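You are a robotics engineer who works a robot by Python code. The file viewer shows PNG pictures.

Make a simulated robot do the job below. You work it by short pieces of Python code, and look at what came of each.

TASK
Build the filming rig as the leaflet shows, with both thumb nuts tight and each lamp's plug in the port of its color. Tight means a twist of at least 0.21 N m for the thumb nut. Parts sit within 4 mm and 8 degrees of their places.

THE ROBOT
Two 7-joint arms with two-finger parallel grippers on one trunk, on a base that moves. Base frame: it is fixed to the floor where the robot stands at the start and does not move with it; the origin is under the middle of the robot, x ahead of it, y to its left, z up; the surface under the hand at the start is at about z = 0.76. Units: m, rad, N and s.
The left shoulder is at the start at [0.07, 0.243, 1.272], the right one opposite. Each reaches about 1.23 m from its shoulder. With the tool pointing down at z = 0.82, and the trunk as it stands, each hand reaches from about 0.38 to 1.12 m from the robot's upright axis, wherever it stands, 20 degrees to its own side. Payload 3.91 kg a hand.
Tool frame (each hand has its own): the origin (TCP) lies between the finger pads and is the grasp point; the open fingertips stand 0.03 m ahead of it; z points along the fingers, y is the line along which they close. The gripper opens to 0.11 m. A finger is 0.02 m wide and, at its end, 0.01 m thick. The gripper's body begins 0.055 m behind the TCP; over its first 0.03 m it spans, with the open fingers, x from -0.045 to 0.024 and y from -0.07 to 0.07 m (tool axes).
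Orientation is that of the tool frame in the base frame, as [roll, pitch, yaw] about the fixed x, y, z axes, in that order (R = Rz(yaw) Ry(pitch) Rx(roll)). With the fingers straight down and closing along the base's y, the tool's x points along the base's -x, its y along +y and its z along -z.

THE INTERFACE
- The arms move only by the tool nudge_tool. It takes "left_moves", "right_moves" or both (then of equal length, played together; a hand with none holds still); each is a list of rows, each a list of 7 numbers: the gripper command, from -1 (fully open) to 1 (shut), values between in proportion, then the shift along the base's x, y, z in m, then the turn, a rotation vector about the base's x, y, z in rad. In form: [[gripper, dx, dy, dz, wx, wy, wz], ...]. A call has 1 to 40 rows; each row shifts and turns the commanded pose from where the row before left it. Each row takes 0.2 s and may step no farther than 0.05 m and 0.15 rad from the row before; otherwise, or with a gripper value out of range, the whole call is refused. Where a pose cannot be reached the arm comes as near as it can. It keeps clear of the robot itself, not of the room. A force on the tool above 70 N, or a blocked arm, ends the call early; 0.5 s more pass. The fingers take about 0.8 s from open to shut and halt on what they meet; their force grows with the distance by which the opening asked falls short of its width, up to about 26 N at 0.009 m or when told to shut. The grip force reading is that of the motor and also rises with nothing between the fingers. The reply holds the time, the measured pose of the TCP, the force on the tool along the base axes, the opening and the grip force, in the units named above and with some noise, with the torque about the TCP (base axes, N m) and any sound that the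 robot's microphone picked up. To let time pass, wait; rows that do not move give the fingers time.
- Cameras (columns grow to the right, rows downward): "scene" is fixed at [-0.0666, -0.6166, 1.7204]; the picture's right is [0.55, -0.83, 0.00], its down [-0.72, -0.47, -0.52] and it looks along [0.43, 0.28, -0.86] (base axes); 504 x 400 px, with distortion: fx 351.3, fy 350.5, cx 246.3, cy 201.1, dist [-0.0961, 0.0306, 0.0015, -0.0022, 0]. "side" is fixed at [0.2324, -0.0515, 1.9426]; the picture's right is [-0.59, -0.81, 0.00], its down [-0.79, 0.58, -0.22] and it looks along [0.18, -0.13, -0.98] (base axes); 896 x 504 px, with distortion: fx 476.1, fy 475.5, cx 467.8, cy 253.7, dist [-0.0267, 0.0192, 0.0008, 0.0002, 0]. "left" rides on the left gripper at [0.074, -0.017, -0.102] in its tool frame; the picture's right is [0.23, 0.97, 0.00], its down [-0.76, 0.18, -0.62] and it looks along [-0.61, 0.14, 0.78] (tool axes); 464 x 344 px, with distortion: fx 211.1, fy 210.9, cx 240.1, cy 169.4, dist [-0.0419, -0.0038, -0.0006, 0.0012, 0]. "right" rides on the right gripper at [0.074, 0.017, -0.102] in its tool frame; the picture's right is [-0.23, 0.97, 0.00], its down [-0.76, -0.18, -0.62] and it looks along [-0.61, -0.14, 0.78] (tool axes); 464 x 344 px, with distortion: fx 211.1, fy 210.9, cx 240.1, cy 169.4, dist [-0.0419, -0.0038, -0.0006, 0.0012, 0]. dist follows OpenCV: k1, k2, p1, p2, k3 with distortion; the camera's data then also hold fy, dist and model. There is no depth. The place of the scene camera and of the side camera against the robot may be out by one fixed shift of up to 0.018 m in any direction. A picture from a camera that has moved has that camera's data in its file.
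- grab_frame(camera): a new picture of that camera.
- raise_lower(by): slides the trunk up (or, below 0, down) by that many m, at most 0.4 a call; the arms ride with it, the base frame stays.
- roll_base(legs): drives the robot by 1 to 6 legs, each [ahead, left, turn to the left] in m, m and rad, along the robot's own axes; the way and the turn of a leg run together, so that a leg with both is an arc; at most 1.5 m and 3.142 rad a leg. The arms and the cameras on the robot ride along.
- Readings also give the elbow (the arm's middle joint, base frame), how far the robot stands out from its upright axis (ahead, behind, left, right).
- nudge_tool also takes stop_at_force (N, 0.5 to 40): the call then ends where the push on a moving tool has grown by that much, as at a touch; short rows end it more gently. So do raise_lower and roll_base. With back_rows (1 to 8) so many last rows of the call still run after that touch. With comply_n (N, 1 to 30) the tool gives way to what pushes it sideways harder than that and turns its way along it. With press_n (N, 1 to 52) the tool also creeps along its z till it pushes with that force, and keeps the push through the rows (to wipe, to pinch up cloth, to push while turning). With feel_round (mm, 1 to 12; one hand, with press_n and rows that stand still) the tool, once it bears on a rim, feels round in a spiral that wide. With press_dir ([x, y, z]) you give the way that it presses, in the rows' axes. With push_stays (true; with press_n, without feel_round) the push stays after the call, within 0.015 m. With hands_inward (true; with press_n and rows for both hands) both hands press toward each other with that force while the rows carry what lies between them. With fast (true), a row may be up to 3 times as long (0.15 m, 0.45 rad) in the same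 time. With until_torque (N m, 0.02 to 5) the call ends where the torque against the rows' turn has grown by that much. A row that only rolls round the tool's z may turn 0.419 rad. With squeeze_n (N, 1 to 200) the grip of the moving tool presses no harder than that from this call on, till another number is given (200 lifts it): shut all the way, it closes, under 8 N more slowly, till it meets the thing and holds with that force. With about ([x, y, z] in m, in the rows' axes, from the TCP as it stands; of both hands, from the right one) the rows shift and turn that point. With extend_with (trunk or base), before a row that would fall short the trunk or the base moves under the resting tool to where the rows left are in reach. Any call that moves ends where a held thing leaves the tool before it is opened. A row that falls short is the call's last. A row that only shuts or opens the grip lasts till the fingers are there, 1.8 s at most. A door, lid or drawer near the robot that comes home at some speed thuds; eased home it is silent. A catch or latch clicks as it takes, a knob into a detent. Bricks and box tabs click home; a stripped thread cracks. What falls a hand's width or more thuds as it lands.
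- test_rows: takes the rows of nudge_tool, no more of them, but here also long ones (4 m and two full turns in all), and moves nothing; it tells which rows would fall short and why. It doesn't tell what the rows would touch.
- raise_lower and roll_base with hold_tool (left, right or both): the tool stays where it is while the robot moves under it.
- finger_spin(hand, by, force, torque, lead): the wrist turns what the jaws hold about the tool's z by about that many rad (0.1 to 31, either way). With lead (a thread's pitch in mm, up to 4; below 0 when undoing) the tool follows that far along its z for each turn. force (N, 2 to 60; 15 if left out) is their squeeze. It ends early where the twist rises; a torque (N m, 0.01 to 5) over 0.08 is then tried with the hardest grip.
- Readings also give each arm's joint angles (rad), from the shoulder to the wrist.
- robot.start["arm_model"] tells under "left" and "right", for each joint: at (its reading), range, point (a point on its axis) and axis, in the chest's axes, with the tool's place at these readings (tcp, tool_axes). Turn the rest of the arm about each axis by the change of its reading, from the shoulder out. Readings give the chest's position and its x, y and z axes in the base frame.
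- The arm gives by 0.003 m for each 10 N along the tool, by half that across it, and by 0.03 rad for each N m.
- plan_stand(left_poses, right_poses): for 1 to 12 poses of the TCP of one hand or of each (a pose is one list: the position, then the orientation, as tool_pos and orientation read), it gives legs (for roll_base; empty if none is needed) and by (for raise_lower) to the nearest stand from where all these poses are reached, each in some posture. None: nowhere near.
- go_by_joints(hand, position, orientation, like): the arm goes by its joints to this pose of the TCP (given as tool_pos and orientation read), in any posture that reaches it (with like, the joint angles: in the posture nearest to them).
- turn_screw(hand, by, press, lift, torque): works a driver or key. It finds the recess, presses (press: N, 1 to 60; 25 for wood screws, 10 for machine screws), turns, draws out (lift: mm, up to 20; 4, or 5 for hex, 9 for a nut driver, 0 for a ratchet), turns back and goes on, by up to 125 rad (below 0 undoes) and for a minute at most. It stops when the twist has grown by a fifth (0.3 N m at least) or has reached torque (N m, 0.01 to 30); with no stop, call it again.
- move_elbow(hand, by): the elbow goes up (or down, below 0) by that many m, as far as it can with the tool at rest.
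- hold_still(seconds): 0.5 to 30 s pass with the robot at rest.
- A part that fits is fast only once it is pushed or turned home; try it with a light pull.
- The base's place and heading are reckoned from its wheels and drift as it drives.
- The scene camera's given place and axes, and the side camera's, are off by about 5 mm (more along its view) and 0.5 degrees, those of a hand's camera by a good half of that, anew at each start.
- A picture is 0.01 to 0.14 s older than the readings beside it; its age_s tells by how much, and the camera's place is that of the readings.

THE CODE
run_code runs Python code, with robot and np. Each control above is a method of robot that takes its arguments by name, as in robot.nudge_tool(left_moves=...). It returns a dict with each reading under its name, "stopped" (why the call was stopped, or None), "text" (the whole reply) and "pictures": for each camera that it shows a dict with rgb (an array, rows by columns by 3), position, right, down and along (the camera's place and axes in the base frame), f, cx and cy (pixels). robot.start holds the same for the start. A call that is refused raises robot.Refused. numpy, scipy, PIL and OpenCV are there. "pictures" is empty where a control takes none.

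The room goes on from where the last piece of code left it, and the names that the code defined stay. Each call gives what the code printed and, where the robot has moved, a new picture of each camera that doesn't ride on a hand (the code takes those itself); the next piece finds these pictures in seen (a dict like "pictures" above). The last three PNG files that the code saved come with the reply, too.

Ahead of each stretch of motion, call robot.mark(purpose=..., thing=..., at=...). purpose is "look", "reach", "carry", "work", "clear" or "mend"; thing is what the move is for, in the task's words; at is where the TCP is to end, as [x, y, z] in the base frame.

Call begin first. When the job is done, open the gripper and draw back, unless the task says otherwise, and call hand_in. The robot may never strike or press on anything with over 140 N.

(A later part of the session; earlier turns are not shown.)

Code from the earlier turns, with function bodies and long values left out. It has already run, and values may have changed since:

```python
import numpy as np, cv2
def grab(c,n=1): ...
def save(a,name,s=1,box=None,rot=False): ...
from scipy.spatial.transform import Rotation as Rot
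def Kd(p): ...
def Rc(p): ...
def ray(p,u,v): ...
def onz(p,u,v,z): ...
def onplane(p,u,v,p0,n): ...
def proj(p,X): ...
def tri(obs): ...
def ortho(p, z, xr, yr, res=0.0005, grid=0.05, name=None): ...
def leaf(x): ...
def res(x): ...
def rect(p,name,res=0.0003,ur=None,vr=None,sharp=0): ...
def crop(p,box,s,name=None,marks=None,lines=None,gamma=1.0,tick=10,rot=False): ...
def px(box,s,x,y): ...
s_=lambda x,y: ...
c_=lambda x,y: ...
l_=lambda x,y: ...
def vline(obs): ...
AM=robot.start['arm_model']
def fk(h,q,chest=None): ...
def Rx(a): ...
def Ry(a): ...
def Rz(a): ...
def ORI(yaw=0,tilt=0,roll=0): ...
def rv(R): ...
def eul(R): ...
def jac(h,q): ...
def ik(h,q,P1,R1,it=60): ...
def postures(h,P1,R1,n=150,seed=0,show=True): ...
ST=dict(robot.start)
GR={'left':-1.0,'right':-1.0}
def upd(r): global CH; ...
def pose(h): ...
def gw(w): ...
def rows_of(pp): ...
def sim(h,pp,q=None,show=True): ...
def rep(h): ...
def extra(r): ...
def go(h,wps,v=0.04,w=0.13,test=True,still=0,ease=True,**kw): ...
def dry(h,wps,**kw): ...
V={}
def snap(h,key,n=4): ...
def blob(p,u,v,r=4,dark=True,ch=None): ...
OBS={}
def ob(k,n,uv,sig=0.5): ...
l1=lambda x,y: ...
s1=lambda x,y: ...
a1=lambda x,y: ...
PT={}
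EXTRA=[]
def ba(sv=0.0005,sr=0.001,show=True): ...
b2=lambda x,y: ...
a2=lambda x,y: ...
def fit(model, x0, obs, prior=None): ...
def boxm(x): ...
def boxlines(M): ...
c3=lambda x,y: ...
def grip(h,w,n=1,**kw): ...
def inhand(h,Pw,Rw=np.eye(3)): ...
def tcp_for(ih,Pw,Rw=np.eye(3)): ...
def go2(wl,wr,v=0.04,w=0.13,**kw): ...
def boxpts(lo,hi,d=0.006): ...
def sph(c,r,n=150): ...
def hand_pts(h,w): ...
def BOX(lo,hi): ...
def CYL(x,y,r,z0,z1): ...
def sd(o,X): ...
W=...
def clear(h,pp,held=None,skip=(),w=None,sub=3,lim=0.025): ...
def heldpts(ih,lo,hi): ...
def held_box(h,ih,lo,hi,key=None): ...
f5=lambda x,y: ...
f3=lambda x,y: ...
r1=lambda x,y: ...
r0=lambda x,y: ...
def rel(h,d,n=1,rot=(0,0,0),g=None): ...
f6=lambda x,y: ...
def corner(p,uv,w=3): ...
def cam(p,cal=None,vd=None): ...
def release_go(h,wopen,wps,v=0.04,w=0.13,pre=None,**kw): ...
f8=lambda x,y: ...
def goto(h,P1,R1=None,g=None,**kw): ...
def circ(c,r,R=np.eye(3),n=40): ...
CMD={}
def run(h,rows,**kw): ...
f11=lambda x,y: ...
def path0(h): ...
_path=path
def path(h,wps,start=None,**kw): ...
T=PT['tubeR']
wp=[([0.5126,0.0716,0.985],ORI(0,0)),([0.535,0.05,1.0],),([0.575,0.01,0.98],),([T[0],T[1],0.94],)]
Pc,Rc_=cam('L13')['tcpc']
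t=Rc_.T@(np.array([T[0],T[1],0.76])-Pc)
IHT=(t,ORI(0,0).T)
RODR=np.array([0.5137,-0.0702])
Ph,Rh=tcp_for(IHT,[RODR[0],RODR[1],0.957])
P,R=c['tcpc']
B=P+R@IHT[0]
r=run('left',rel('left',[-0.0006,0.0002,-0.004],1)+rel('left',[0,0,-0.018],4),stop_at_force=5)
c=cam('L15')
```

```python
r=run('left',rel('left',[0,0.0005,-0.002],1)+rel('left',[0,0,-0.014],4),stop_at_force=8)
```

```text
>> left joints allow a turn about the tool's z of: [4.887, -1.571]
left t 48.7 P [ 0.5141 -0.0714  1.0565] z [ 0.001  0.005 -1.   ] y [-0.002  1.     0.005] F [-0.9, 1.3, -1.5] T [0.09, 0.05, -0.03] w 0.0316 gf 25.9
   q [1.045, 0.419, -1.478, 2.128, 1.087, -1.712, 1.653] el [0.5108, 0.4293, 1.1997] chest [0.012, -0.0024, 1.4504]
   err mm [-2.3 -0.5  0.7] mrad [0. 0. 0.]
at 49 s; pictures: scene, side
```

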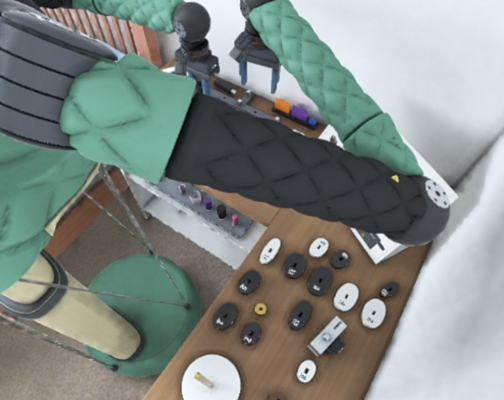

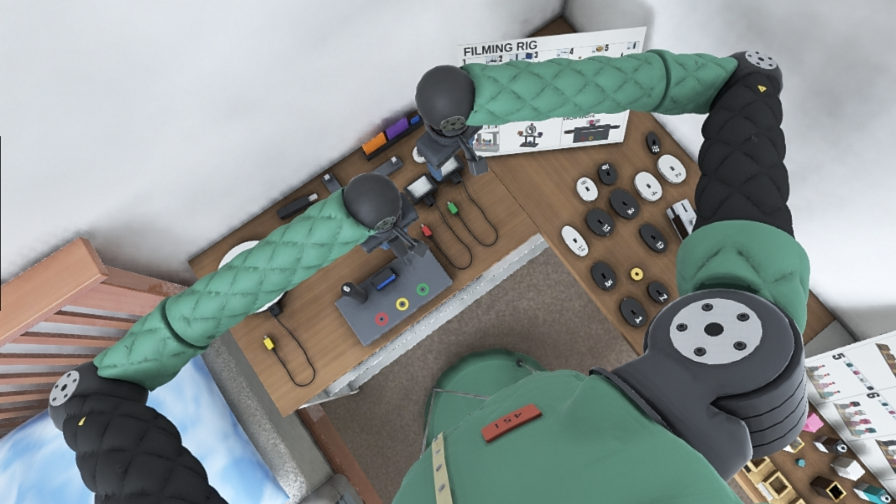

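```python
import re
def run(h,rows,**kw):
    P0,R0_=CMD.get(h) or pose(h)
    r=upd(robot.nudge_tool(**{h+'_moves':rows},**kw)); GR[h]=rows[-1][0]
    L=[l for l in r['text'].split('\n') if not l.startswith(('left_','right_','t:','trunk travel','robot x','stands out','chest ','left joints','right joints'))]
    if L: print('  >>',' | '.join(L))
    P=P0.copy();R=R0_.copy(); Pm,Rm=pose(h); Ps=[P];Rs=[R]
    for row in rows: P=P+row[1:4]; R=Rot.from_rotvec(row[4:7]).as_matrix()@R; Ps.append(P);Rs.append(R)
    m=re.search(r'stopped in row (\d+)',r.get('stopped') or '')
    if any(k in kw for k in('press_n','comply_n','about','extend_with','back_rows')): CMD[h]=(Pm,Rm)
    elif m and 'as far along' in r['stopped'] and np.linalg.norm(rows[int(m.group(1))-1][1:4])>1e-5:
        k=int(m.group(1)); d=np.array(rows[k-1][1:4]); d/=np.linalg.norm(d); CMD[h]=(Ps[k]+d*np.dot(Pm-Ps[k],d),Rs[k])
    elif r.get('stopped'): CMD[h]=(Pm,Rm)
    else: CMD[h]=(P,R)
    rep(h); print('   err mm',((Pm-CMD[h][0])*1e3).round(1),'mrad',(rv(Rm@CMD[h][1].T)*1e3).round(1)); return r
CMD['left']=(np.array([0.5145,-0.0708,1.056]),ORI(0,0))
run('left',rel('left',[-0.0003,0.0006,-0.015],1)+rel('left',[0,0,-0.116],4))
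F=np.array(ST['left_force'])
run('left',rel('left',[F[0]*0.0002,F[1]*0.0002,-0.004],1)+rel('left',[0,0,-0.010],3),stop_at_force=9)
p=snap('left','L16'); c=cam('L16')
crop(c,(100,0,380,220),4,'a.png',gamma=0.75,tick=20,marks=list(PT.values()),lines=[circ([*RODR,0.9485],0.003),circ([*RODR,0.92],0.016)]);
```

```text
left t 50.1 P [ 0.5141 -0.0702  0.9256] z [ 0.012 -0.    -1.   ] y [-0.004  1.    -0.   ] F [6.9, -0.2, -1.3] T [-0.01, -0.07, 0.01] w 0.0316 gf 25.8
   q [0.935, 0.426, -1.59, 2.0, 0.906, -1.557, 1.588] el [0.4795, 0.4315, 1.1504] chest [0.0135, -0.0041, 1.4504]
   err mm [-0.1  0.   0.6] mrad [ -0.4 -12.    3.6]
  >> stopped in row 4 (left hand): the force on the tool changed by as much as was asked; the commanded pose now lies on the row's line, as far along as the tool got
left t 51.7 P [ 0.5147 -0.0707  0.9163] z [ 0.005  0.002 -1.   ] y [-0.001  1.     0.002] F [-1.4, 0.7, -1.7] T [0.01, 0.11, 0.0] w 0.0316 gf 26.0
   q [0.925, 0.422, -1.592, 1.981, 0.902, -1.546, 1.574] el [0.4735, 0.4309, 1.1436] chest [0.0107, -0.0021, 1.4506]
   err mm [-0.9 -0.5  0. ] mrad [ 1.6 -5.   0.6]
at 52 s; pictures: scene, side, a.png
```

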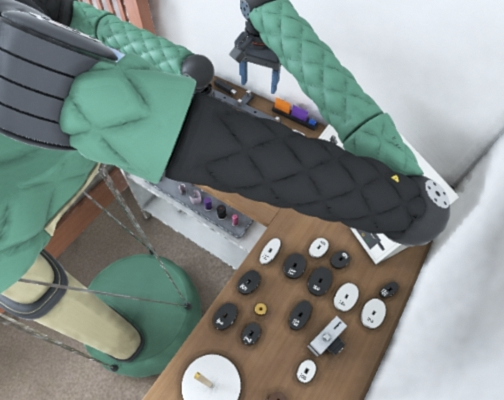

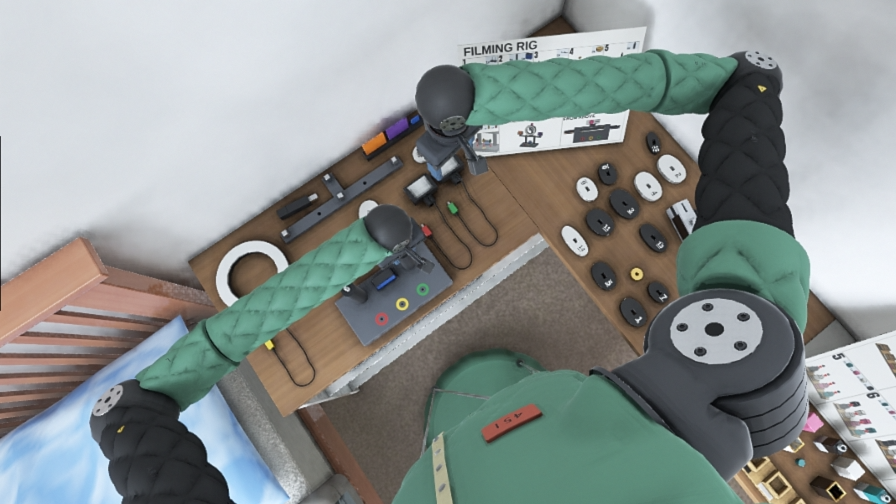

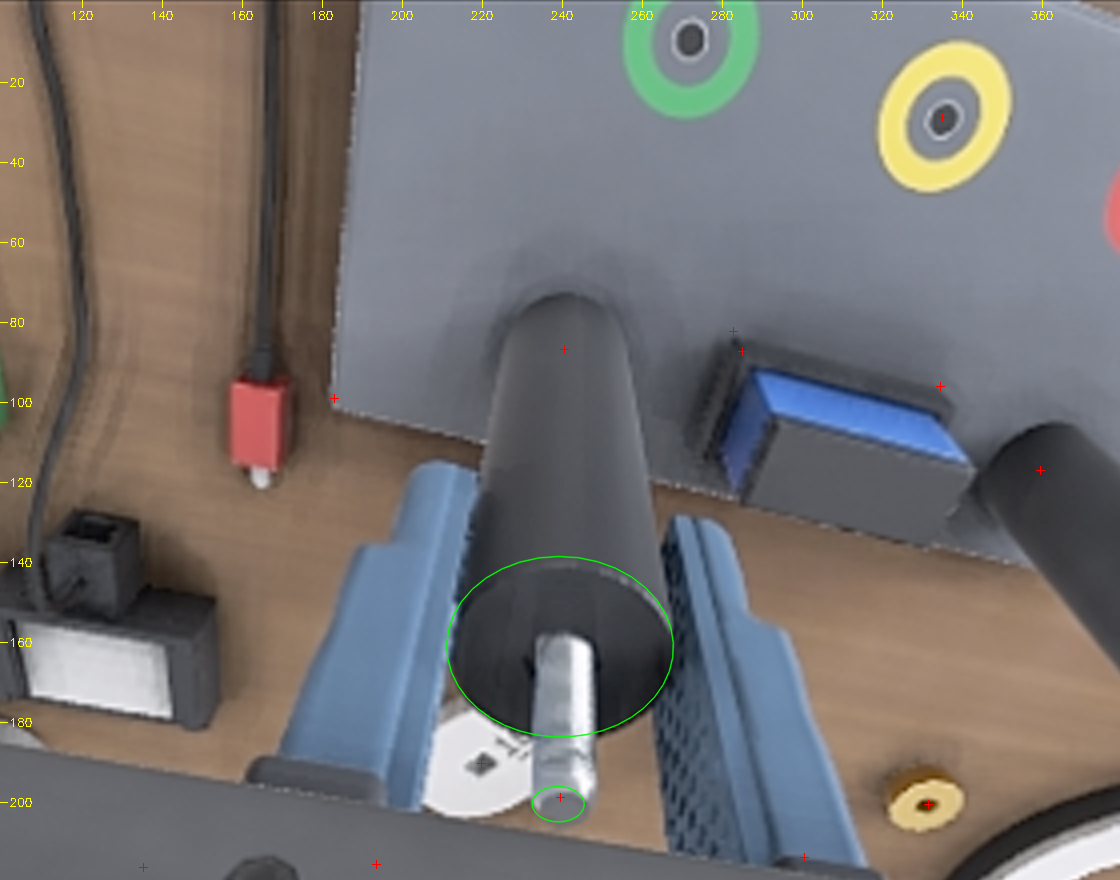

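```python
ob('L16','portG',f11(691,39),0.3); ob('L16','portY',f11(944,119),0.3); ob('L16','nut1',f11(925,805),0.4); ob('L16','d10',f11(483,763),0.4); ob('L16','rodRt',f11(563,806),0.6)
for n,xy in(('portG',(641,28)),('portY',(796,75)),('portR',(941,121)),('nut1',(836,598)),('d12',(100,570)),('pegR',(249,650)),('pegB',(513,772))): ob('L15',n,f11(*xy),0.35)
ob('L15','rodLt',f11(1042,471),0.7)
EXTRA[:]=[lambda X,c,v:[(X['rodLb'][0]-X['rodLt'][0])/0.0005,(X['rodLb'][1]-X['rodLt'][1])/0.0005,(X['rodLb'][2]-X['portR'][2])/0.001,(X['portY'][2]-X['portR'][2])/0.0004,(X['portG'][2]-X['portR'][2])/0.0004,
   (X['holeL'][2]-X['holeR'][2])/0.0004,(X['pegL'][2]-X['pegR'][2])/0.0004,(X['pegB'][2]-X['pegC'][2])/0.0004,(X['tubeL'][2]-X['tubeR'][2])/0.0004,(X['portR'][2]-0.79)/0.002,(X['rodRb'][2]-X['portR'][2])/0.001,(X['sA'][2]-X['portR'][2])/0.0005]]
for n in('rodL','rodR'): OBS.pop(n); PT.pop(n)
for n in('b1','b2','b3','b4'): PT.pop(n,None)
ba(sv=0.0006,sr=0.0008)
print('rodRt',onz(cam('L16'),*f11(563,806),PT['rodLt'][2]))
S4=grab('side',6);C4=grab('scene',6);S4['hand']='side';C4['hand']='scene';V['S4']=S4;V['C4']=C4
N2=tri([(cam('S4'),)+blob(S4,636.5,273.5,3),(cam('C4'),)+blob(C4,260.5,308.5,2)]); print('nut2',N2, onz(cam('S4'),*blob(S4,636.5,273.5,3),0.774))
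def sim2(h,pp,q=None,k=0.5):
    q=np.array(q if q is not None else ST[h+'_joint angles']); E=[]; lo,hi=np.array(AM[h]['range']).T
    for P,R,g in pp[1:]:
        q,e=ik(h,q,P,R)
        for it in range(4):
            J=jac(h,q)[2]; nvec=np.linalg.svd(J)[2][-1]
            gr=np.maximum(0,0.3-(q-lo))-np.maximum(0,0.3-(hi-q)); q=q+k*nvec*(nvec@gr); q,e=ik(h,q,P,R)
        E.append(np.r_[fk(h,q)[2][3],e,q])
    E=np.array(E); print('sim2 elbow min',E[:,:3].min(0),'max',E[:,:3].max(0),'err',E[:,3].max().round(4),'q',E[-1,4:].round(2)); return E
for yaw in(0,-45):
    wr=[([0.42,-0.40,0.98],ORI(yaw/2,0),0.055),([0.25,-0.50,0.90],ORI(yaw,0)),([0.153,-0.515,0.86],),([0.153,-0.515,0.795],)]
    dry('right',wr); sim2('right',path('right',wr))
```

```text
cost 98.0 dof 201
left [-2.   1.3  3.7  3.4 -6.6 -2.1] +- [0.7 0.7 0.9 1.2 1.5 1.8]
right [ 0.4 -2.7  1.4 -0.3 -1.3  0.6] +- [1.3 1.5 1.3 2.6 3.2 2.4]
side [ 7.9  2.1 -8.3  2.2  1.  -2.9] +- [3.2 3.4 3.  2.7 2.7 2. ]
scene [ 9.9  8.3 -7.1  1.5 -3.2  5.8] +- [3.8 4.3 4.3 3.2 3.1 2.7]
L0 [-0.  -1.2  0.4 -0.1 -0.2  0.3]
L1 [-0.1 -0.6 -0.1 -0.4 -0.1 -0.2]
L11 [ 0.   0.2 -0.3 -0.2 -0.1 -0.1]
L12 [ 0.  -0.3 -0.  -0.1 -0.1 -0.3]
L15 [-0.3  0.2  0.   0.2  0.3  0.1]
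L16 [ 0.  -0.1  0.  -0.  -0.1  0.2]
L2 [ 0.2  0.5 -0.1  0.   0.   0.1]
L3 [-0.5 -0.3 -0.4  0.   0.1 -0.1]
L5 [ 0.5  0.8 -0.3  0.2 -0.   0.1]
L6 [-0.2  0.4  0.1 -0.   0.  -0.1]
L7 [ 0.5 -0.1  0.2 -0.1  0.1 -0.2]
L8 [-0.2  0.7  0.6  0.2  0.2  0.2]
R0 [ 0.3  0.   0.2  0.1 -0.2 -0.1]
R1 [-0.3 -0.2 -0.3 -0.1  0.1  0.1]
tubeL [0.5805 0.1067 0.8893] [0.5 0.5 0.8]
tubeR [0.5815 0.0037 0.8892] [0.5 0.6 0.8]
nut1 [0.6646 0.1237 0.7734] [0.4 0.5 0.7]
pegR [ 0.7616 -0.1943  0.7926] [0.8 0.9 0.9]
pegB [ 0.8242 -0.0294  0.7915] [1.2 0.8 1.3]
pegC [ 0.7623 -0.0292  0.7915] [1.  0.7 1.3]
pegL [0.7616 0.1364 0.7926] [0.8 0.7 0.9]
holeL [0.762  0.0407 0.7717] [0.7 0.6 0.8]
holeR [ 0.7614 -0.099   0.7718] [0.8 0.8 0.8]
d10 [ 0.6874 -0.063   0.7707] [0.6 0.7 0.9]
d12 [ 0.743  -0.2825  0.7707] [1.1 1.1 1.2]
portR [0.4416 0.0611 0.7899] [0.6 0.6 0.7]
portY [0.4417 0.001  0.7898] [0.6 0.6 0.6]
portG [ 0.4415 -0.0592  0.7898] [0.6 0.7 0.7]
rodLb [0.5139 0.0712 0.7898] [0.6 0.6 0.7]
rodRb [ 0.5126 -0.0698  0.7897] [1.  0.7 0.8]
sA [0.4983 0.0302 0.7902] [0.7 0.6 0.7]
sBt [ 0.499  -0.0284  0.8037] [1.  0.7 0.9]
pinG [ 0.5895 -0.2438  0.7682] [1.2 1.2 2.2]
lbl [ 0.6623 -0.3529  0.764 ] [2.2 1.6 4.1]
lbr [ 0.4533 -0.721   0.7582] [1.8 5.6 8.3]
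sB [ 0.4983 -0.0288  0.79  ] [1.8 0.6 1.3]
rodLt [0.5146 0.0713 0.9472] [0.6 0.6 1. ]
micT [0.6614 0.02   0.8209] [0.7 0.6 1.1]
pinkT [ 0.5795 -0.0787  0.8002] [0.7 0.8 1.4]
C0 rms 0.12 []
L0 rms 0.21 []
L1 rms 0.42 [('rodRb', [1.2, -0.5]), ('rodLt', [0.9, -0.9])]
L11 rms 0.22 []
L12 rms 0.17 []
L15 rms 0.3 [('rodLt', [0.1, 1.0])]
L16 rms 0.3 []
L2 rms 0.27 []
L3 rms 0.46 []
L5 rms 0.23 []
L6 rms 0.21 []
L7 rms 0.23 []
L8 rms 0.44 [('rodLt', [-1.0, -0.9])]
R0 rms 0.11 []
R1 rms 0.52 [('rodRb', [-0.8, -1.8])]
S0 rms 0.14 []
S1 rms 0.1 []
rodRt [ 0.5149 -0.0694  0.9472]
nut2 (array([ 0.16  , -0.509 ,  0.7727]), [array([-0. , -0.1]), array([-0.,  0.])]) [ 0.16   -0.5085  0.774 ]
18 rows every row is in reach
sim elbow min [ 0.0774 -0.783   1.2324] max [ 0.3008 -0.6802  1.4703] err 0.0 q [ 0.    1.55 -1.39  2.18  0.29 -0.66  1.33]
sim2 elbow min [ 0.0763 -0.783   1.24  ] max [ 0.3029 -0.6828  1.4696] err 0.0 q [ 0.04  1.55 -1.43  2.18  0.29 -0.66  1.33]
18 rows every row is in reach
sim elbow min [ 0.0768 -0.7829  1.2317] max [ 0.3006 -0.68    1.4711] err 0.0 q [-0.05  1.55 -1.35  2.18  0.29 -0.66  2.12]
sim2 elbow min [ 0.0773 -0.7829  1.2395] max [ 0.3028 -0.6827  1.4704] err 0.0 q [-0.01  1.55 -1.39  2.18  0.29 -0.66  2.12]
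at 52 s; pictures: scene, side
```

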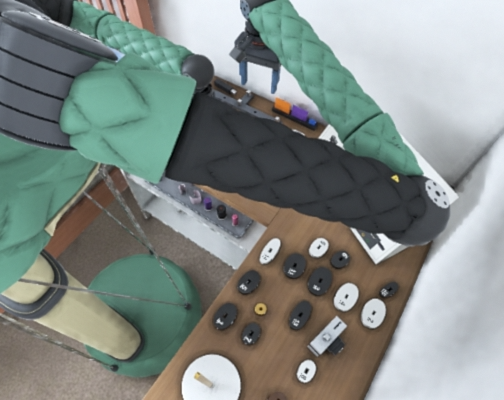

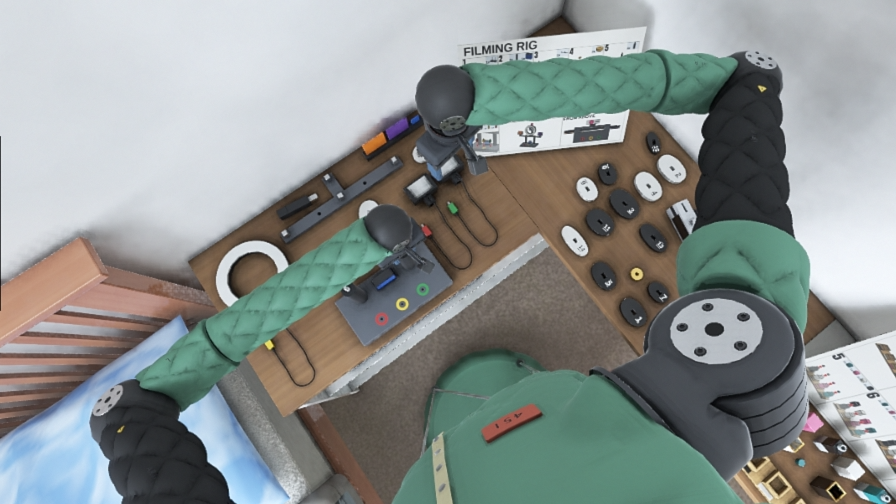

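```python
def swivel(h,q,P,R,steps=60,d=0.06):
    q,e=ik(h,q,P,R,200); out=[]; lo,hi=np.array(AM[h]['range']).T
    for sg in(1,-1):
        qq=q.copy(); nprev=None; L=[]
        for i in range(steps):
            n=np.linalg.svd(jac(h,qq)[2])[2][-1]
            if nprev is None: n=n*sg*np.sign(n[0]+1e-9)
            elif n@nprev<0: n=-n
            nprev=n; qq,e=ik(h,qq+d*n,P,R)
            if e>1e-3 or np.minimum(qq-lo,hi-qq).min()<0.02: break
            L.append(qq.copy())
        out=L[::-1]+[q] if sg==1 else out+L
    return out
def jpath(h,q0,q1,n=20):
    T=[fk(h,np.array(q0)+(np.array(q1)-q0)*s) for s in np.linspace(0,1,n)]
    return np.array([t[0] for t in T]),np.array([t[2][3] for t in T]),[(t[0],t[1],GR[h]) for t in T]
q0=np.array(ST['right_joint angles'])
Pn=np.array([0.16,-0.509,0.87])
for q in swivel('right',q0,Pn,ORI(-20,0),70)[::5]:
    Pp,E,_=jpath('right',q0,q); print(q.round(2),E[-1].round(3),'min y',E[:,1].min().round(3),'tool z',Pp[:,2].min().round(3),'mid',Pp[10].round(2))
```

```text
[ 1.26  1.75 -2.52  2.32  0.48 -0.75  1.4 ] [-0.012 -0.777  1.447] min y -0.782 tool z 0.87 mid [ 0.43 -0.41  0.96]
[ 1.05  1.71 -2.33  2.32  0.44 -0.73  1.48] [ 0.014 -0.78   1.455] min y -0.783 tool z 0.87 mid [ 0.42 -0.4   0.95]
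[ 0.83  1.69 -2.14  2.32  0.41 -0.71  1.53] [ 0.032 -0.782  1.46 ] min y -0.783 tool z 0.87 mid [ 0.42 -0.39  0.94]
[ 0.61  1.68 -1.94  2.32  0.39 -0.7   1.57] [ 0.046 -0.782  1.464] min y -0.783 tool z 0.869 mid [ 0.41 -0.38  0.93]
[ 0.4   1.67 -1.73  2.32  0.37 -0.69  1.61] [ 0.058 -0.783  1.467] min y -0.783 tool z 0.868 mid [ 0.41 -0.38  0.93]
[ 0.18  1.67 -1.53  2.32  0.35 -0.68  1.64] [ 0.069 -0.783  1.469] min y -0.783 tool z 0.867 mid [ 0.4  -0.38  0.92]
[-0.04  1.67 -1.33  2.32  0.33 -0.67  1.68] [ 0.081 -0.783  1.472] min y -0.783 tool z 0.866 mid [ 0.4  -0.38  0.92]
[-0.25  1.68 -1.12  2.32  0.31 -0.67  1.72] [ 0.093 -0.782  1.474] min y -0.783 tool z 0.866 mid [ 0.39 -0.39  0.92]
[-0.47  1.7  -0.93  2.32  0.28 -0.66  1.77] [ 0.109 -0.781  1.477] min y -0.783 tool z 0.867 mid [ 0.38 -0.4   0.91]
[-0.68  1.73 -0.73  2.32  0.24 -0.65  1.84] [ 0.13  -0.779  1.481] min y -0.782 tool z 0.868 mid [ 0.37 -0.41  0.91]
[-0.89  1.78 -0.56  2.32  0.18 -0.63  1.95] [ 0.161 -0.774  1.485] min y -0.782 tool z 0.87 mid [ 0.37 -0.43  0.91]
[-1.07  1.85 -0.44  2.32  0.08 -0.62  2.11] [ 0.206 -0.765  1.488] min y -0.782 tool z 0.87 mid [ 0.36 -0.46  0.91]
at 52 s; pictures: none, as the robot has not moved
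```

```python
for yaw in(-20,-70):
    print('yaw',yaw)
    for q,el,mg in postures('right',Pn,ORI(yaw,0),120,show=False):
        Pp,E,_=jpath('right',q0,q)
        if E[:,1].min()>-0.74 and np.abs(q-q0).max()<3.3: print(q.round(2),el.round(3),round(mg,2),'min y',E[:,1].min().round(3),'min z',E[:,2].min().round(3),'tool z',Pp[:,2].min().round(3),'mid',Pp[10].round(2))
```

```text
yaw -20
[-0.42 -0.31  0.97  2.32  0.19 -1.84 -0.59] [-0.123 -0.107  0.963] 0.1 min y -0.67 min z 0.911 tool z 0.87 mid [ 0.62 -0.27  1.16]
[-0.8   0.07  0.63  2.32  0.49 -1.64 -0.04] [-0.296 -0.302  1.057] 0.19 min y -0.67 min z 0.959 tool z 0.87 mid [ 0.52 -0.24  1.04]
[ 0.97 -0.23  2.27  2.32  2.55  1.49  1.13] [ 0.498 -0.146  1.131] 0.17 min y -0.67 min z 1.126 tool z 0.87 mid [ 0.31 -0.62  1.8 ]
[-1.15  0.66  0.39  2.32  0.66 -1.24  0.56] [-0.296 -0.586  1.251] 0.0 min y -0.67 min z 1.075 tool z 0.866 mid [ 0.43 -0.28  0.95]
yaw -70
[-0.32 -0.36  1.06  2.32  0.12 -1.86  0.16] [-0.076 -0.08   0.955] 0.04 min y -0.67 min z 0.91 tool z 0.87 mid [ 0.63 -0.29  1.19]
[-0.56 -0.2   0.84  2.32  0.3  -1.79  0.47] [-0.193 -0.162  0.984] 0.19 min y -0.67 min z 0.92 tool z 0.87 mid [ 0.59 -0.25  1.11]
[-0.82  0.09  0.62  2.32  0.5  -1.63  0.86] [-0.301 -0.314  1.064] 0.19 min y -0.67 min z 0.963 tool z 0.87 mid [ 0.52 -0.24  1.03]
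[ 0.82 -0.33  2.13  2.32 -0.53 -1.59 -0.98] [ 0.439 -0.094  1.081] 0.07 min y -0.67 min z 1.076 tool z 0.87 mid [ 0.58 -0.63  1.58]
[-1.15  0.66  0.39  2.32  0.66 -1.24  1.44] [-0.296 -0.586  1.251] 0.0 min y -0.67 min z 1.075 tool z 0.866 mid [ 0.43 -0.28  0.95]
at 52 s; pictures: none, as the robot has not moved
```

```python
W['tubeR']=CYL(0.5147,-0.0697,0.016,0.79,0.92); W['rodL']=CYL(0.5146,0.071,0.0045,0.79,0.949); W['rodR']=CYL(0.5148,-0.0696,0.0045,0.79,0.949)
W['post']=BOX([0.795,0.02,0.76],[0.835,0.13,0.785])
PC=np.array([0.7619,-0.0291])
wp=[([0.5147,-0.0703,0.985],ORI(0,0)),([0.545,-0.066,1.0],),([0.66,-0.045,0.96],None,0.034),([0.745,-0.031,0.89],),([PC[0],PC[1],0.855],)]
clear('left',path('left',wp),w=0.052); dry('left',wp)
robot.mark(purpose='reach',thing='crossbar',at=[PC[0],PC[1],0.803])
release_go('left',0.052,wp,v=0.04)
p=snap('left','L17'); crop(cam('L17'),(0,0,464,220),3,'a.png',gamma=0.75,tick=20,marks=list(PT.values()));
```

```text
clr ('fingers', 'tubeR') 9.5 at [ 0.515 -0.07   0.932]
  clr ('fingers', 'rodR') 20.8 at [ 0.515 -0.07   0.955]
11 rows every row is in reach
sim elbow min [0.4819 0.3862 1.1498] max [0.5131 0.4351 1.1925] err 0.0 q [ 1.    0.33 -1.51  1.39  1.06 -1.36  1.1 ]
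left t 54.9 P [ 0.7642 -0.0286  0.8565] z [ 0.005  0.002 -1.   ] y [-0.001  1.     0.002] F [-0.1, -1.6, 1.0] T [-0.01, -0.01, 0.0] w 0.0337 gf 0.1
   q [1.002, 0.351, -1.506, 1.426, 1.044, -1.361, 1.115] el [0.5122, 0.3959, 1.1749] chest [0.0119, -0.0041, 1.4503]
   err mm [2.3 0.5 1.5] mrad [ 1.6 -5.   0.6]
at 55 s; pictures: scene, side, a.png
```

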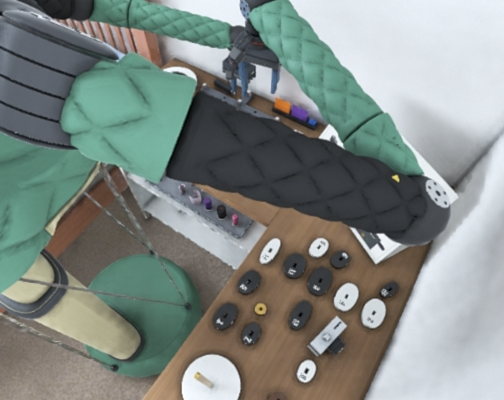

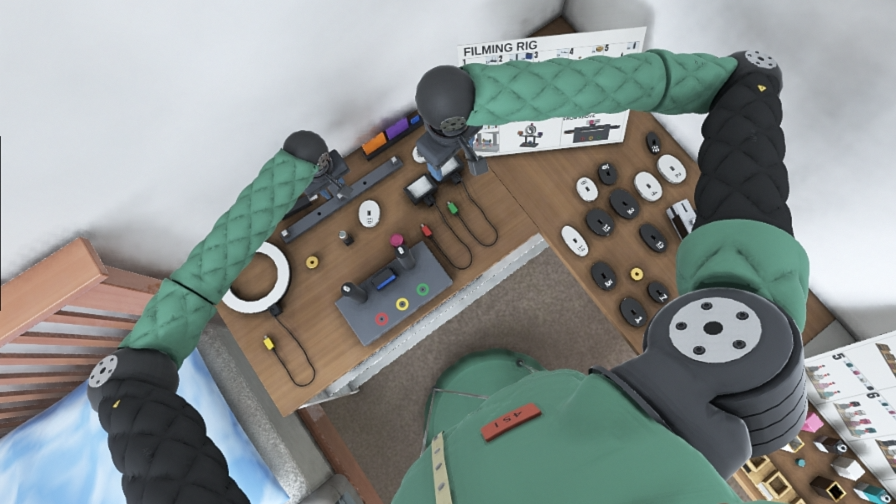

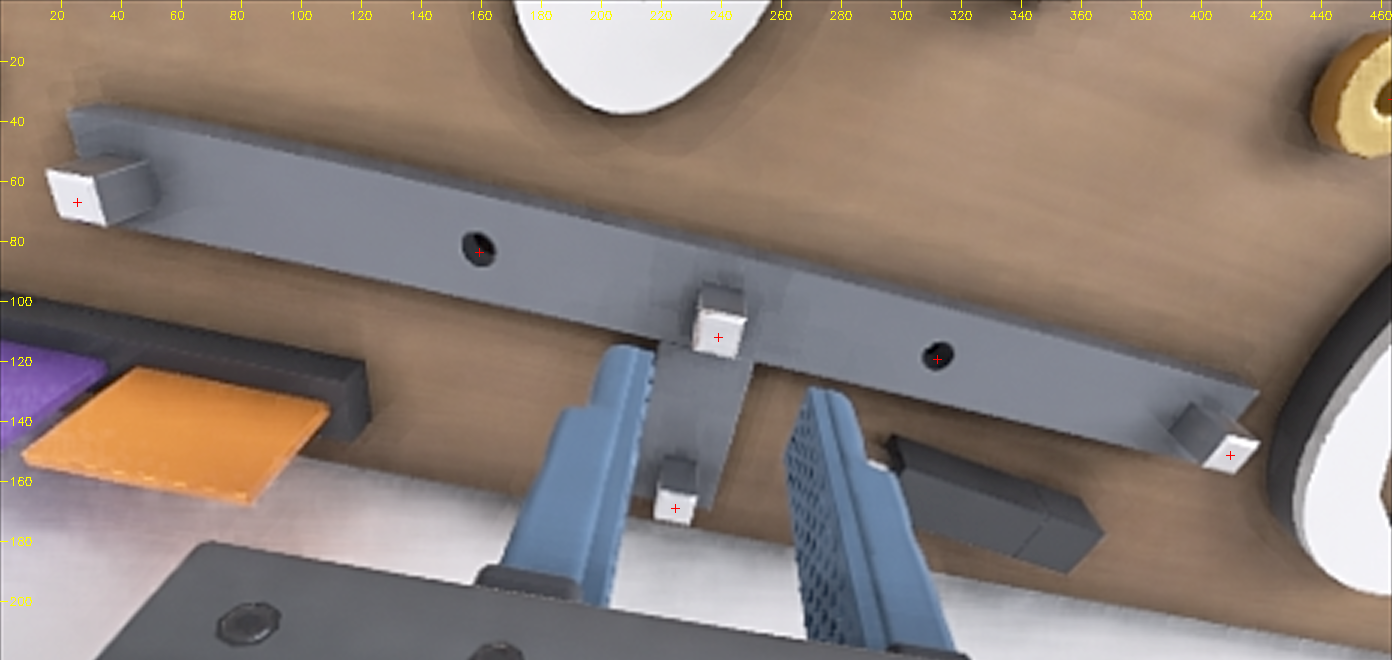

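```python
L17=V['L17']; g=lambda x,y:px((0,0),3,x,y)
ob('L17','holeR',blob(L17,*g(479,249),9),0.25); ob('L17','holeL',blob(L17,*g(938,355),8),0.25)
for n,xy in(('pegC',(719,333)),('pegB',(676,506)),('pegR',(77,197)),('pegL',(1230,452))): ob('L17',n,g(*xy),0.35)
ba(sv=0.0006,sr=0.0008,show=False)
for n in('holeL','holeR','pegC','pegB','pegL','pegR'): print(n,PT[n])
crop(L17,(0,85,140,185),10,'a.png',gamma=0.7,tick=10); crop(L17,(275,130,385,205),10,'b.png',gamma=0.6); crop(V['L15'],(100,150,200,200),13,'c.png',gamma=0.6);
```

```text
cost 102.0 dof 213
left [-2.3  1.4  3.7  3.3 -6.1 -1.9] +- [0.6 0.6 0.8 1.1 1.4 1.6]
right [ 0.3 -2.4  1.5 -0.3 -0.7  0.8] +- [1.3 1.4 1.3 2.5 3.1 2.3]
side [ 8.6  2.2 -9.   2.3  1.3 -3.2] +- [3.  3.2 2.8 2.6 2.7 1.7]
scene [10.6  8.6 -7.6  1.8 -2.9  5.6] +- [3.6 4.3 4.1 3.2 3.1 2.5]
C0 rms 0.12 []
L0 rms 0.22 []
L1 rms 0.42 [('rodRb', [1.2, -0.5]), ('rodLt', [1.0, -0.9])]
L11 rms 0.22 []
L12 rms 0.17 []
L15 rms 0.3 [('rodLt', [0.2, 1.0])]
L16 rms 0.3 []
L17 rms 0.09 []
L2 rms 0.27 []
L3 rms 0.47 []
L5 rms 0.23 []
L6 rms 0.21 []
L7 rms 0.23 []
L8 rms 0.44 [('rodLt', [-0.9, -0.9])]
R0 rms 0.11 []
R1 rms 0.52 [('rodRb', [-0.8, -1.8])]
S0 rms 0.14 []
S1 rms 0.1 []
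holeL [0.7617 0.0408 0.7719]
holeR [ 0.7614 -0.0991  0.7719]
pegC [ 0.762  -0.0291  0.7918]
pegB [ 0.8239 -0.0292  0.7918]
pegL [0.7616 0.1363 0.7924]
pegR [ 0.7613 -0.1941  0.7925]
at 55 s; pictures: a.png, b.png, c.png
```

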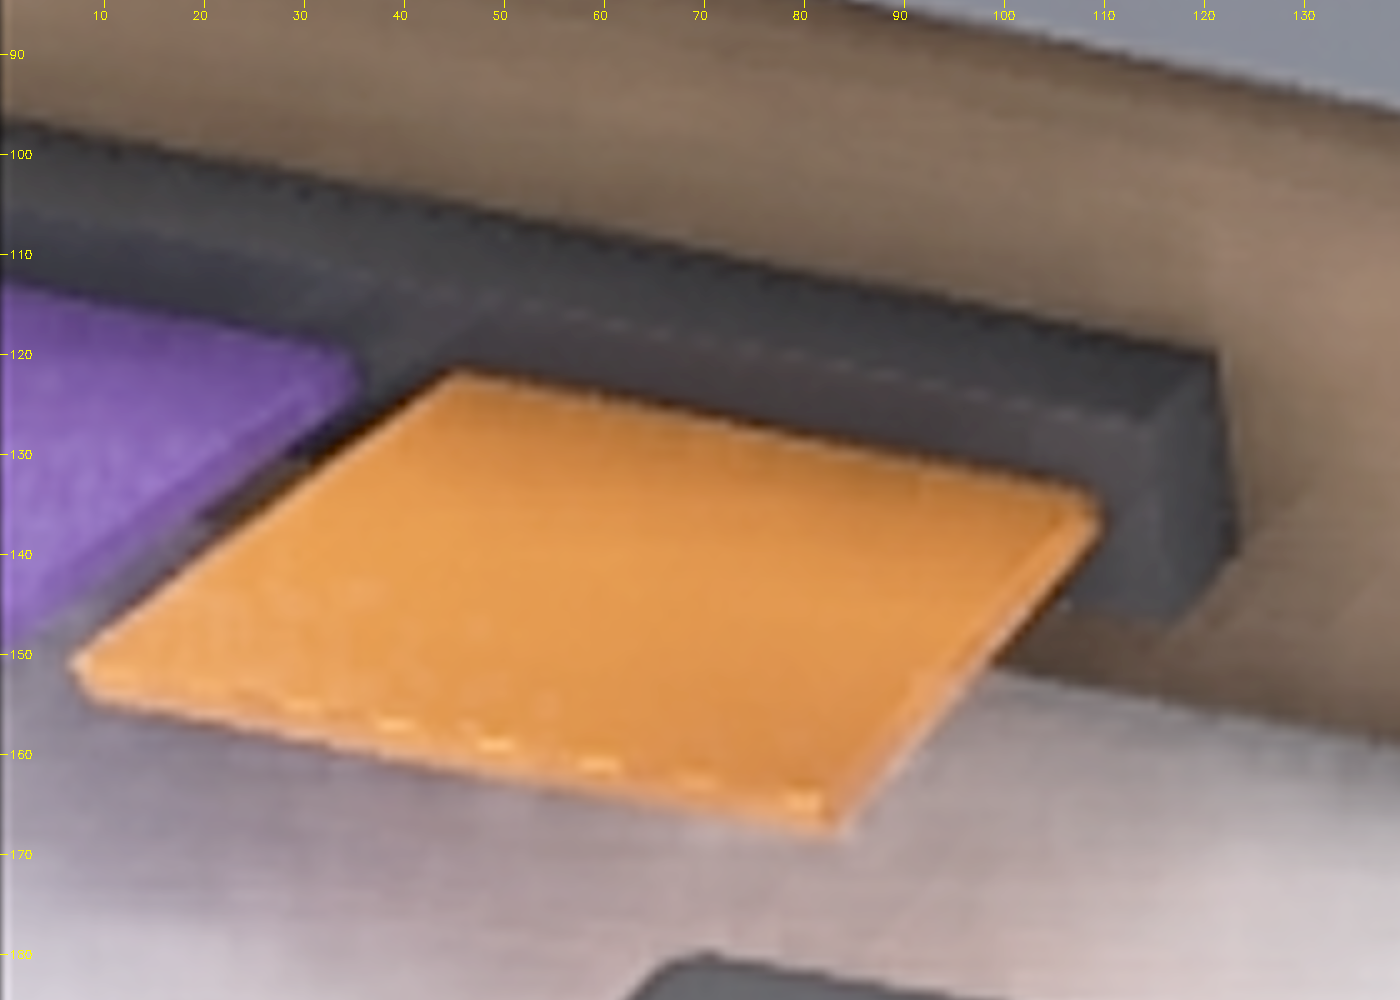

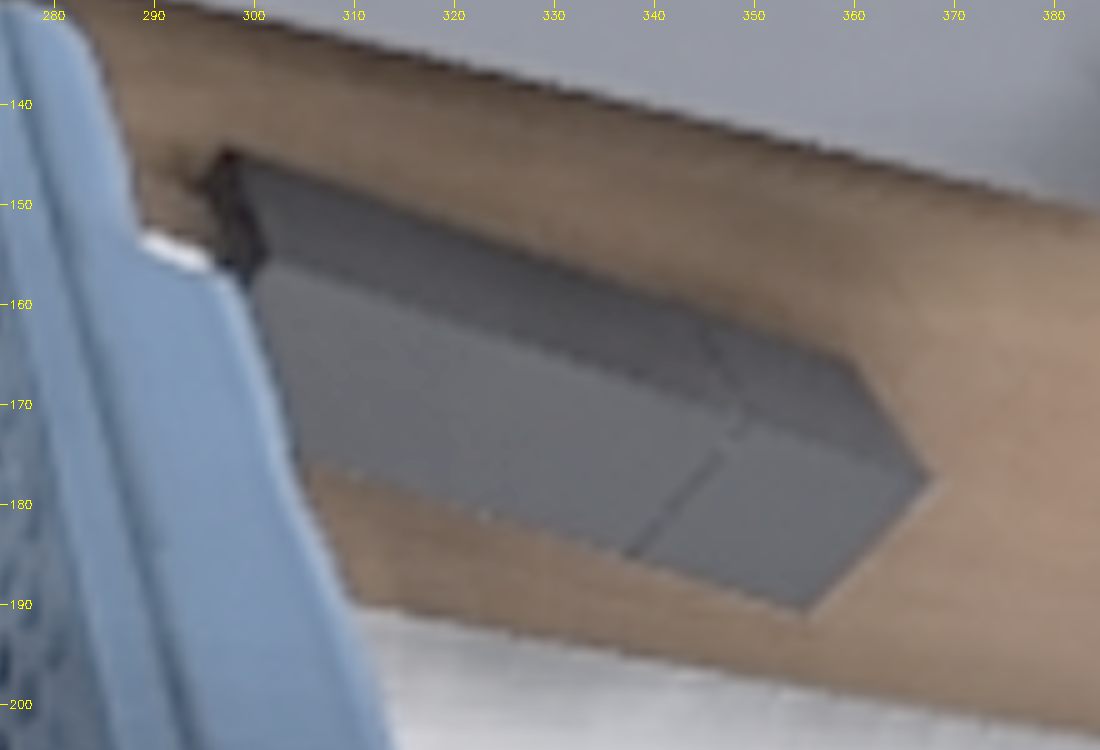

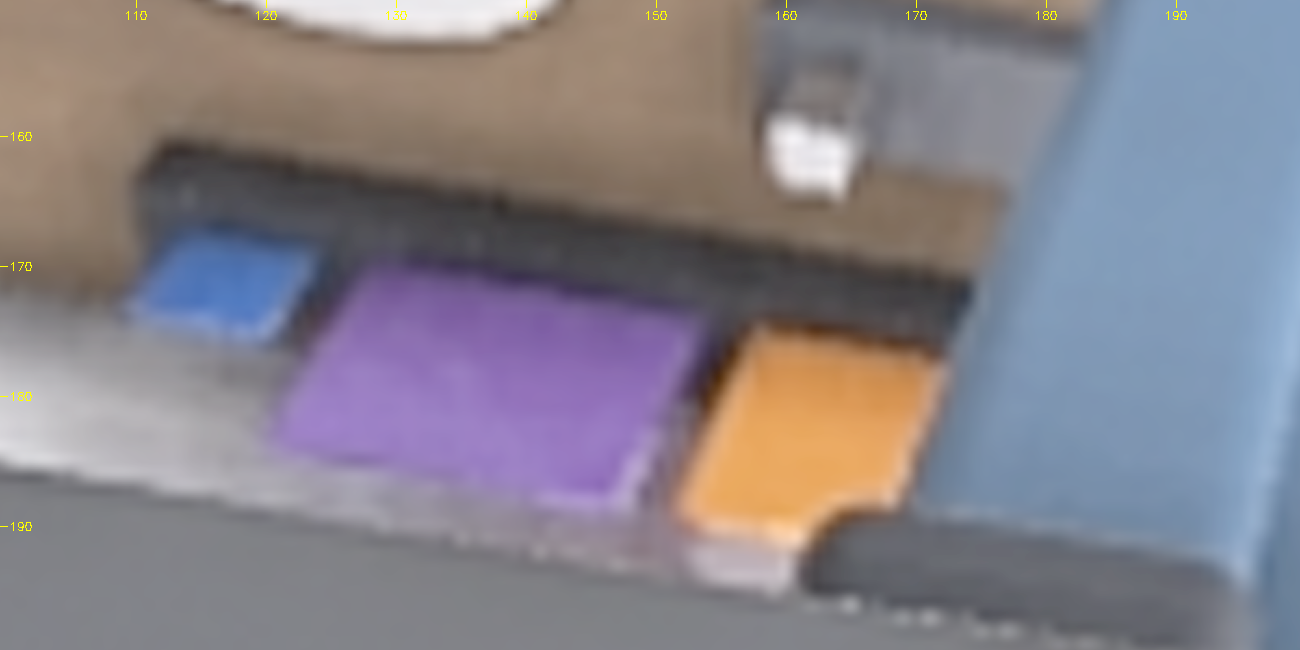

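```python
ra=lambda x,y:px((0,85),10,x,y); rb=lambda x,y:px((275,130),10,x,y); rc=lambda x,y:px((100,150),13,x,y); r0c=lambda x,y:px((150,110),7,x,y)
print('rack'); xr=fit(boxm,[0.82,-0.23,0,0.025,0.18,0.76,0.772],[('L17',(-1,1,0),ra(1215,352)),('L17',(1,1,0),ra(1243,550)),('L17',(-1,1,1),ra(1145,428)),('L17',(1,1,1),ra(1170,622)),('L15',(-1,-1,0),rc(168,143)),('S1',(-1,1,0),s1(925,332)),('S1',(-1,-1,0),s1(1233,123))],lambda x:[(x[5]-0.76)/0.0001])
print('orange'); xo=fit(boxm,[0.82,-0.18,0,0.003,0.064,0.772,0.81],[('L17',(-1,1,0),ra(1085,490)),('L17',(1,1,0),ra(1107,520)),('L17',(-1,-1,0),ra(455,370)),('L17',(-1,-1,1),ra(68,660)),('L17',(1,-1,1),ra(88,700)),('L17',(1,1,1),ra(843,833)),('L17',(-1,1,1),ra(822,803)),('L15',(-1,-1,0),rc(755,323)),('L15',(1,-1,1),rc(680,532))],lambda x:[(x[5]-xr[6])/0.0002,(x[2]-xr[2])/0.002])
print('purple'); xp=fit(boxm,[0.82,-0.25,0,0.003,0.064,0.772,0.81],[('L17',(-1,1,0),ra(342,348)),('L17',(1,1,0),ra(363,380)),('L15',(-1,-1,0),rc(375,258)),('L15',(-1,1,0),rc(705,312)),('L15',(1,-1,1),rc(270,450)),('L15',(1,1,1),rc(628,510))],lambda x:[(x[5]-xr[6])/0.0002,(x[2]-xr[2])/0.002,(x[3]-xo[3])/0.0002])
print('card'); xc=fit(boxm,[0.82,-0.30,0,0.003,0.024,0.772,0.79],[('L15',(-1,-1,0),rc(190,226)),('L15',(-1,1,0),rc(322,248)),('L15',(1,-1,1),rc(128,318)),('L15',(1,1,1),rc(275,343))],lambda x:[(x[5]-xr[6])/0.0002,(x[2]-xr[2])/0.002,(x[3]-xo[3])/0.0002])
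print('post'); xq=fit(boxm,[0.815,0.08,0,0.024,0.085,0.76,0.784],[('L17',(-1,-1,0),rb(228,147)),('L17',(-1,1,0),rb(852,360)),('L17',(-1,-1,1),rb(270,257)),('L17',(-1,1,1),rb(936,478)),('L17',(1,1,1),rb(805,614)),('L0',(-1,-1,0),r0c(533,278)),('L0',(1,-1,1),r0c(499,370)),('L0',(1,1,1),r0c(786,459))],lambda x:[(x[5]-0.76)/0.0001])
print('edge',onz(cam('L17'),*rb(700,668),0.76),onz(cam('L17'),*ra(1200,706),0.76))
PC=(PT['holeL'][:2]+PT['holeR'][:2])/2; print(PC)
P,R=pose('left'); e=P-CMD['left'][0]
goto('left',[PC[0]-0.5*e[0],PC[1]-0.5*e[1],0.8035],ORI(0,0),0.028,v=0.022,test=False)
grip('left',0)
p=snap('left','L18'); crop(cam('L18'),(0,20,464,220),3,'a.png',gamma=0.75,tick=20,marks=list(PT.values()));
```

```text
rack
x [ 0.8252 -0.2327  0.0129  0.0231  0.1833  0.76    0.7754] res [-0.2  0.4 -0.3 -0.3 -0.2 -0.   0.6  0.3 -0.2  0.4  0.1  0.8  0.1  0.4 -0. ]
orange
x [ 0.8235 -0.1773  0.0128  0.0043  0.0618  0.7754  0.8232] res [ 1.5  0.3 -0.   1.   0.6  0.9 -0.5 -0.3 -0.3 -0.  -1.  -0.3 -0.1 -1.3  0.3  1.  -0.  -0.3 -0.  -0.1]
purple
x [ 0.8226 -0.2494  0.0129  0.0043  0.0611  0.7754  0.822 ] res [ 0.5 -0.6 -0.1  0.2 -0.1  0.5 -0.2  0.6 -0.   0.  -0.6 -0.3  0.  -0.  -0. ]
card
x [ 0.8209 -0.3017  0.0129  0.0043  0.0252  0.7754  0.7981] res [-0.3 -0.1  0.1 -0.   0.3  0.1 -0.1  0.  -0.  -0.  -0. ]
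post
x [ 0.8142  0.0846 -0.1268  0.0216  0.0856  0.76    0.781 ] res [-0.2 -0.3  0.1  0.3 -0.1 -0.1 -0.2  0.2  0.1 -0.4 -0.  -0.5  0.8  0.9 -0.1 -0.   0. ]
edge [0.86   0.1384 0.76  ] [ 0.8588 -0.1479  0.76  ]
[ 0.7615 -0.0291]
left t 56.3 P [ 0.7607 -0.0277  0.8012] z [ 0.005  0.004 -1.   ] y [-0.001  1.     0.004] F [-0.5, 0.8, 0.2] T [0.01, 0.02, 0.02] w 0.0285 gf 0.1
   q [0.96, 0.321, -1.529, 1.342, 1.016, -1.295, 1.087] el [0.5013, 0.379, 1.1485] chest [0.0118, -0.0043, 1.4505]
   err mm [ 0.3  1.7 -2.3] mrad [ 3.6 -5.   0.6]
left t 56.8 P [ 0.7611 -0.0279  0.8013] z [ 0.001  0.003 -1.   ] y [-0.001  1.     0.003] F [-0.6, -0.6, 0.4] T [-0.09, 0.05, -0.04] w 0.0116 gf 26.5
   q [0.96, 0.321, -1.529, 1.342, 1.019, -1.295, 1.086] el [0.5013, 0.379, 1.1485] chest [0.012, -0.0045, 1.4504]
   err mm [ 0.7  1.5 -2.2] mrad [ 2.6 -1.   0.6]
at 57 s; pictures: scene, side, a.png
```

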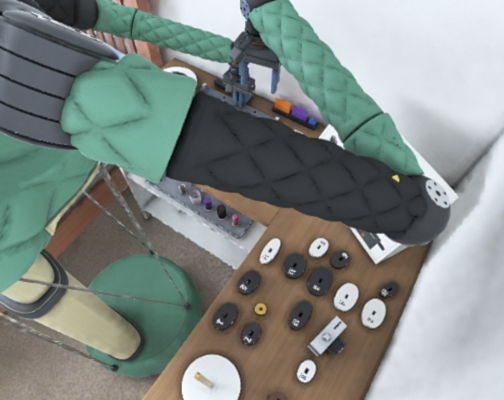

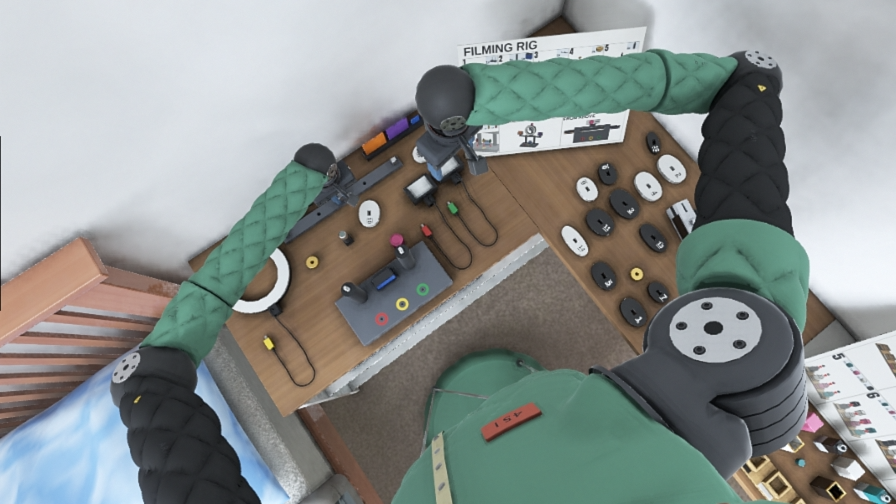

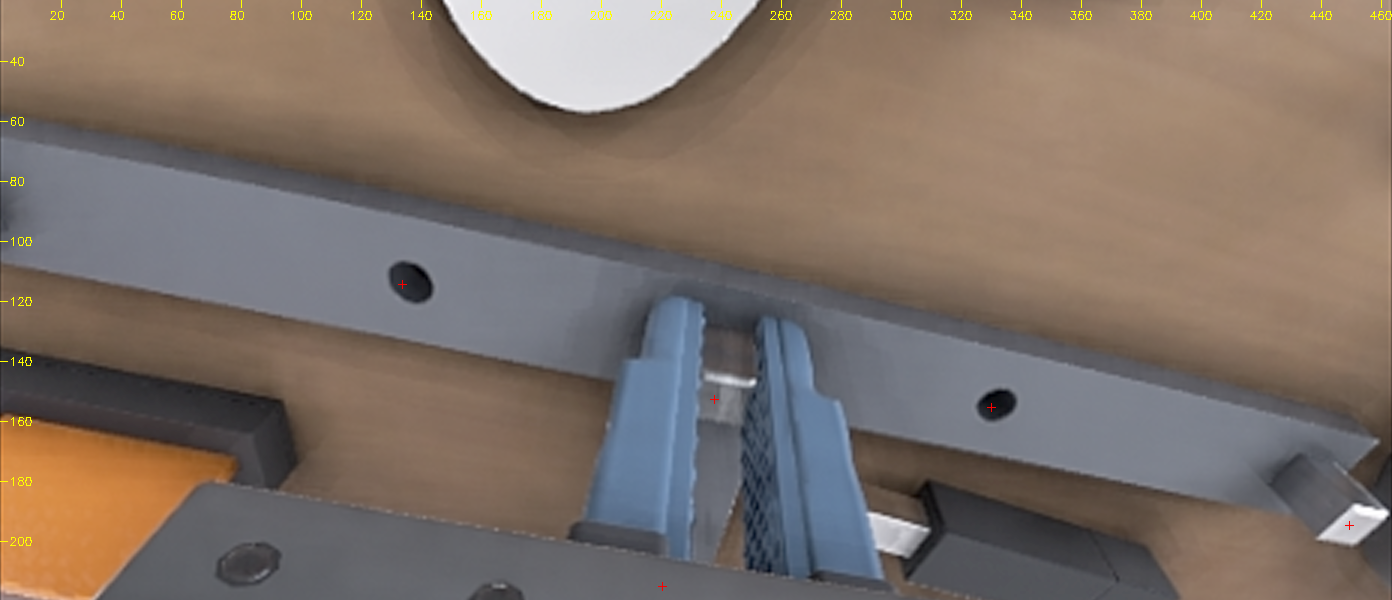

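```python
robot.mark(purpose='carry',thing='crossbar',at=[0.5146,0.0007,0.961])
wp=[([0.758,-0.028,0.84],ORI(0,0)),([0.72,-0.022,0.93],),([0.64,-0.01,1.0],),([0.57,-0.002,1.015],),([0.530,0.0007,1.009],)]
go('left',wp,v=0.03,still=2)
p=snap('left','L19'); crop(cam('L19'),(60,20,420,220),4,'a.png',gamma=0.75,tick=20,marks=list(PT.values())+[[0.5149,-0.0694,0.9472]]);
```

```text
left t 60.4 P [0.5304 0.0003 1.0086] z [ 0.002  0.003 -1.   ] y [-0.001  1.     0.003] F [0.2, -0.2, -2.6] T [0.01, -0.04, 0.03] w 0.0116 gf 26.0
   q [1.007, 0.564, -1.506, 2.135, 1.03, -1.62, 1.543] el [0.4749, 0.4987, 1.1987] chest [0.012, -0.0026, 1.4519]
   err mm [ 0.4 -0.4 -0.4] mrad [ 2.6 -2.   0.6]
at 60 s; pictures: scene, side, a.png
```

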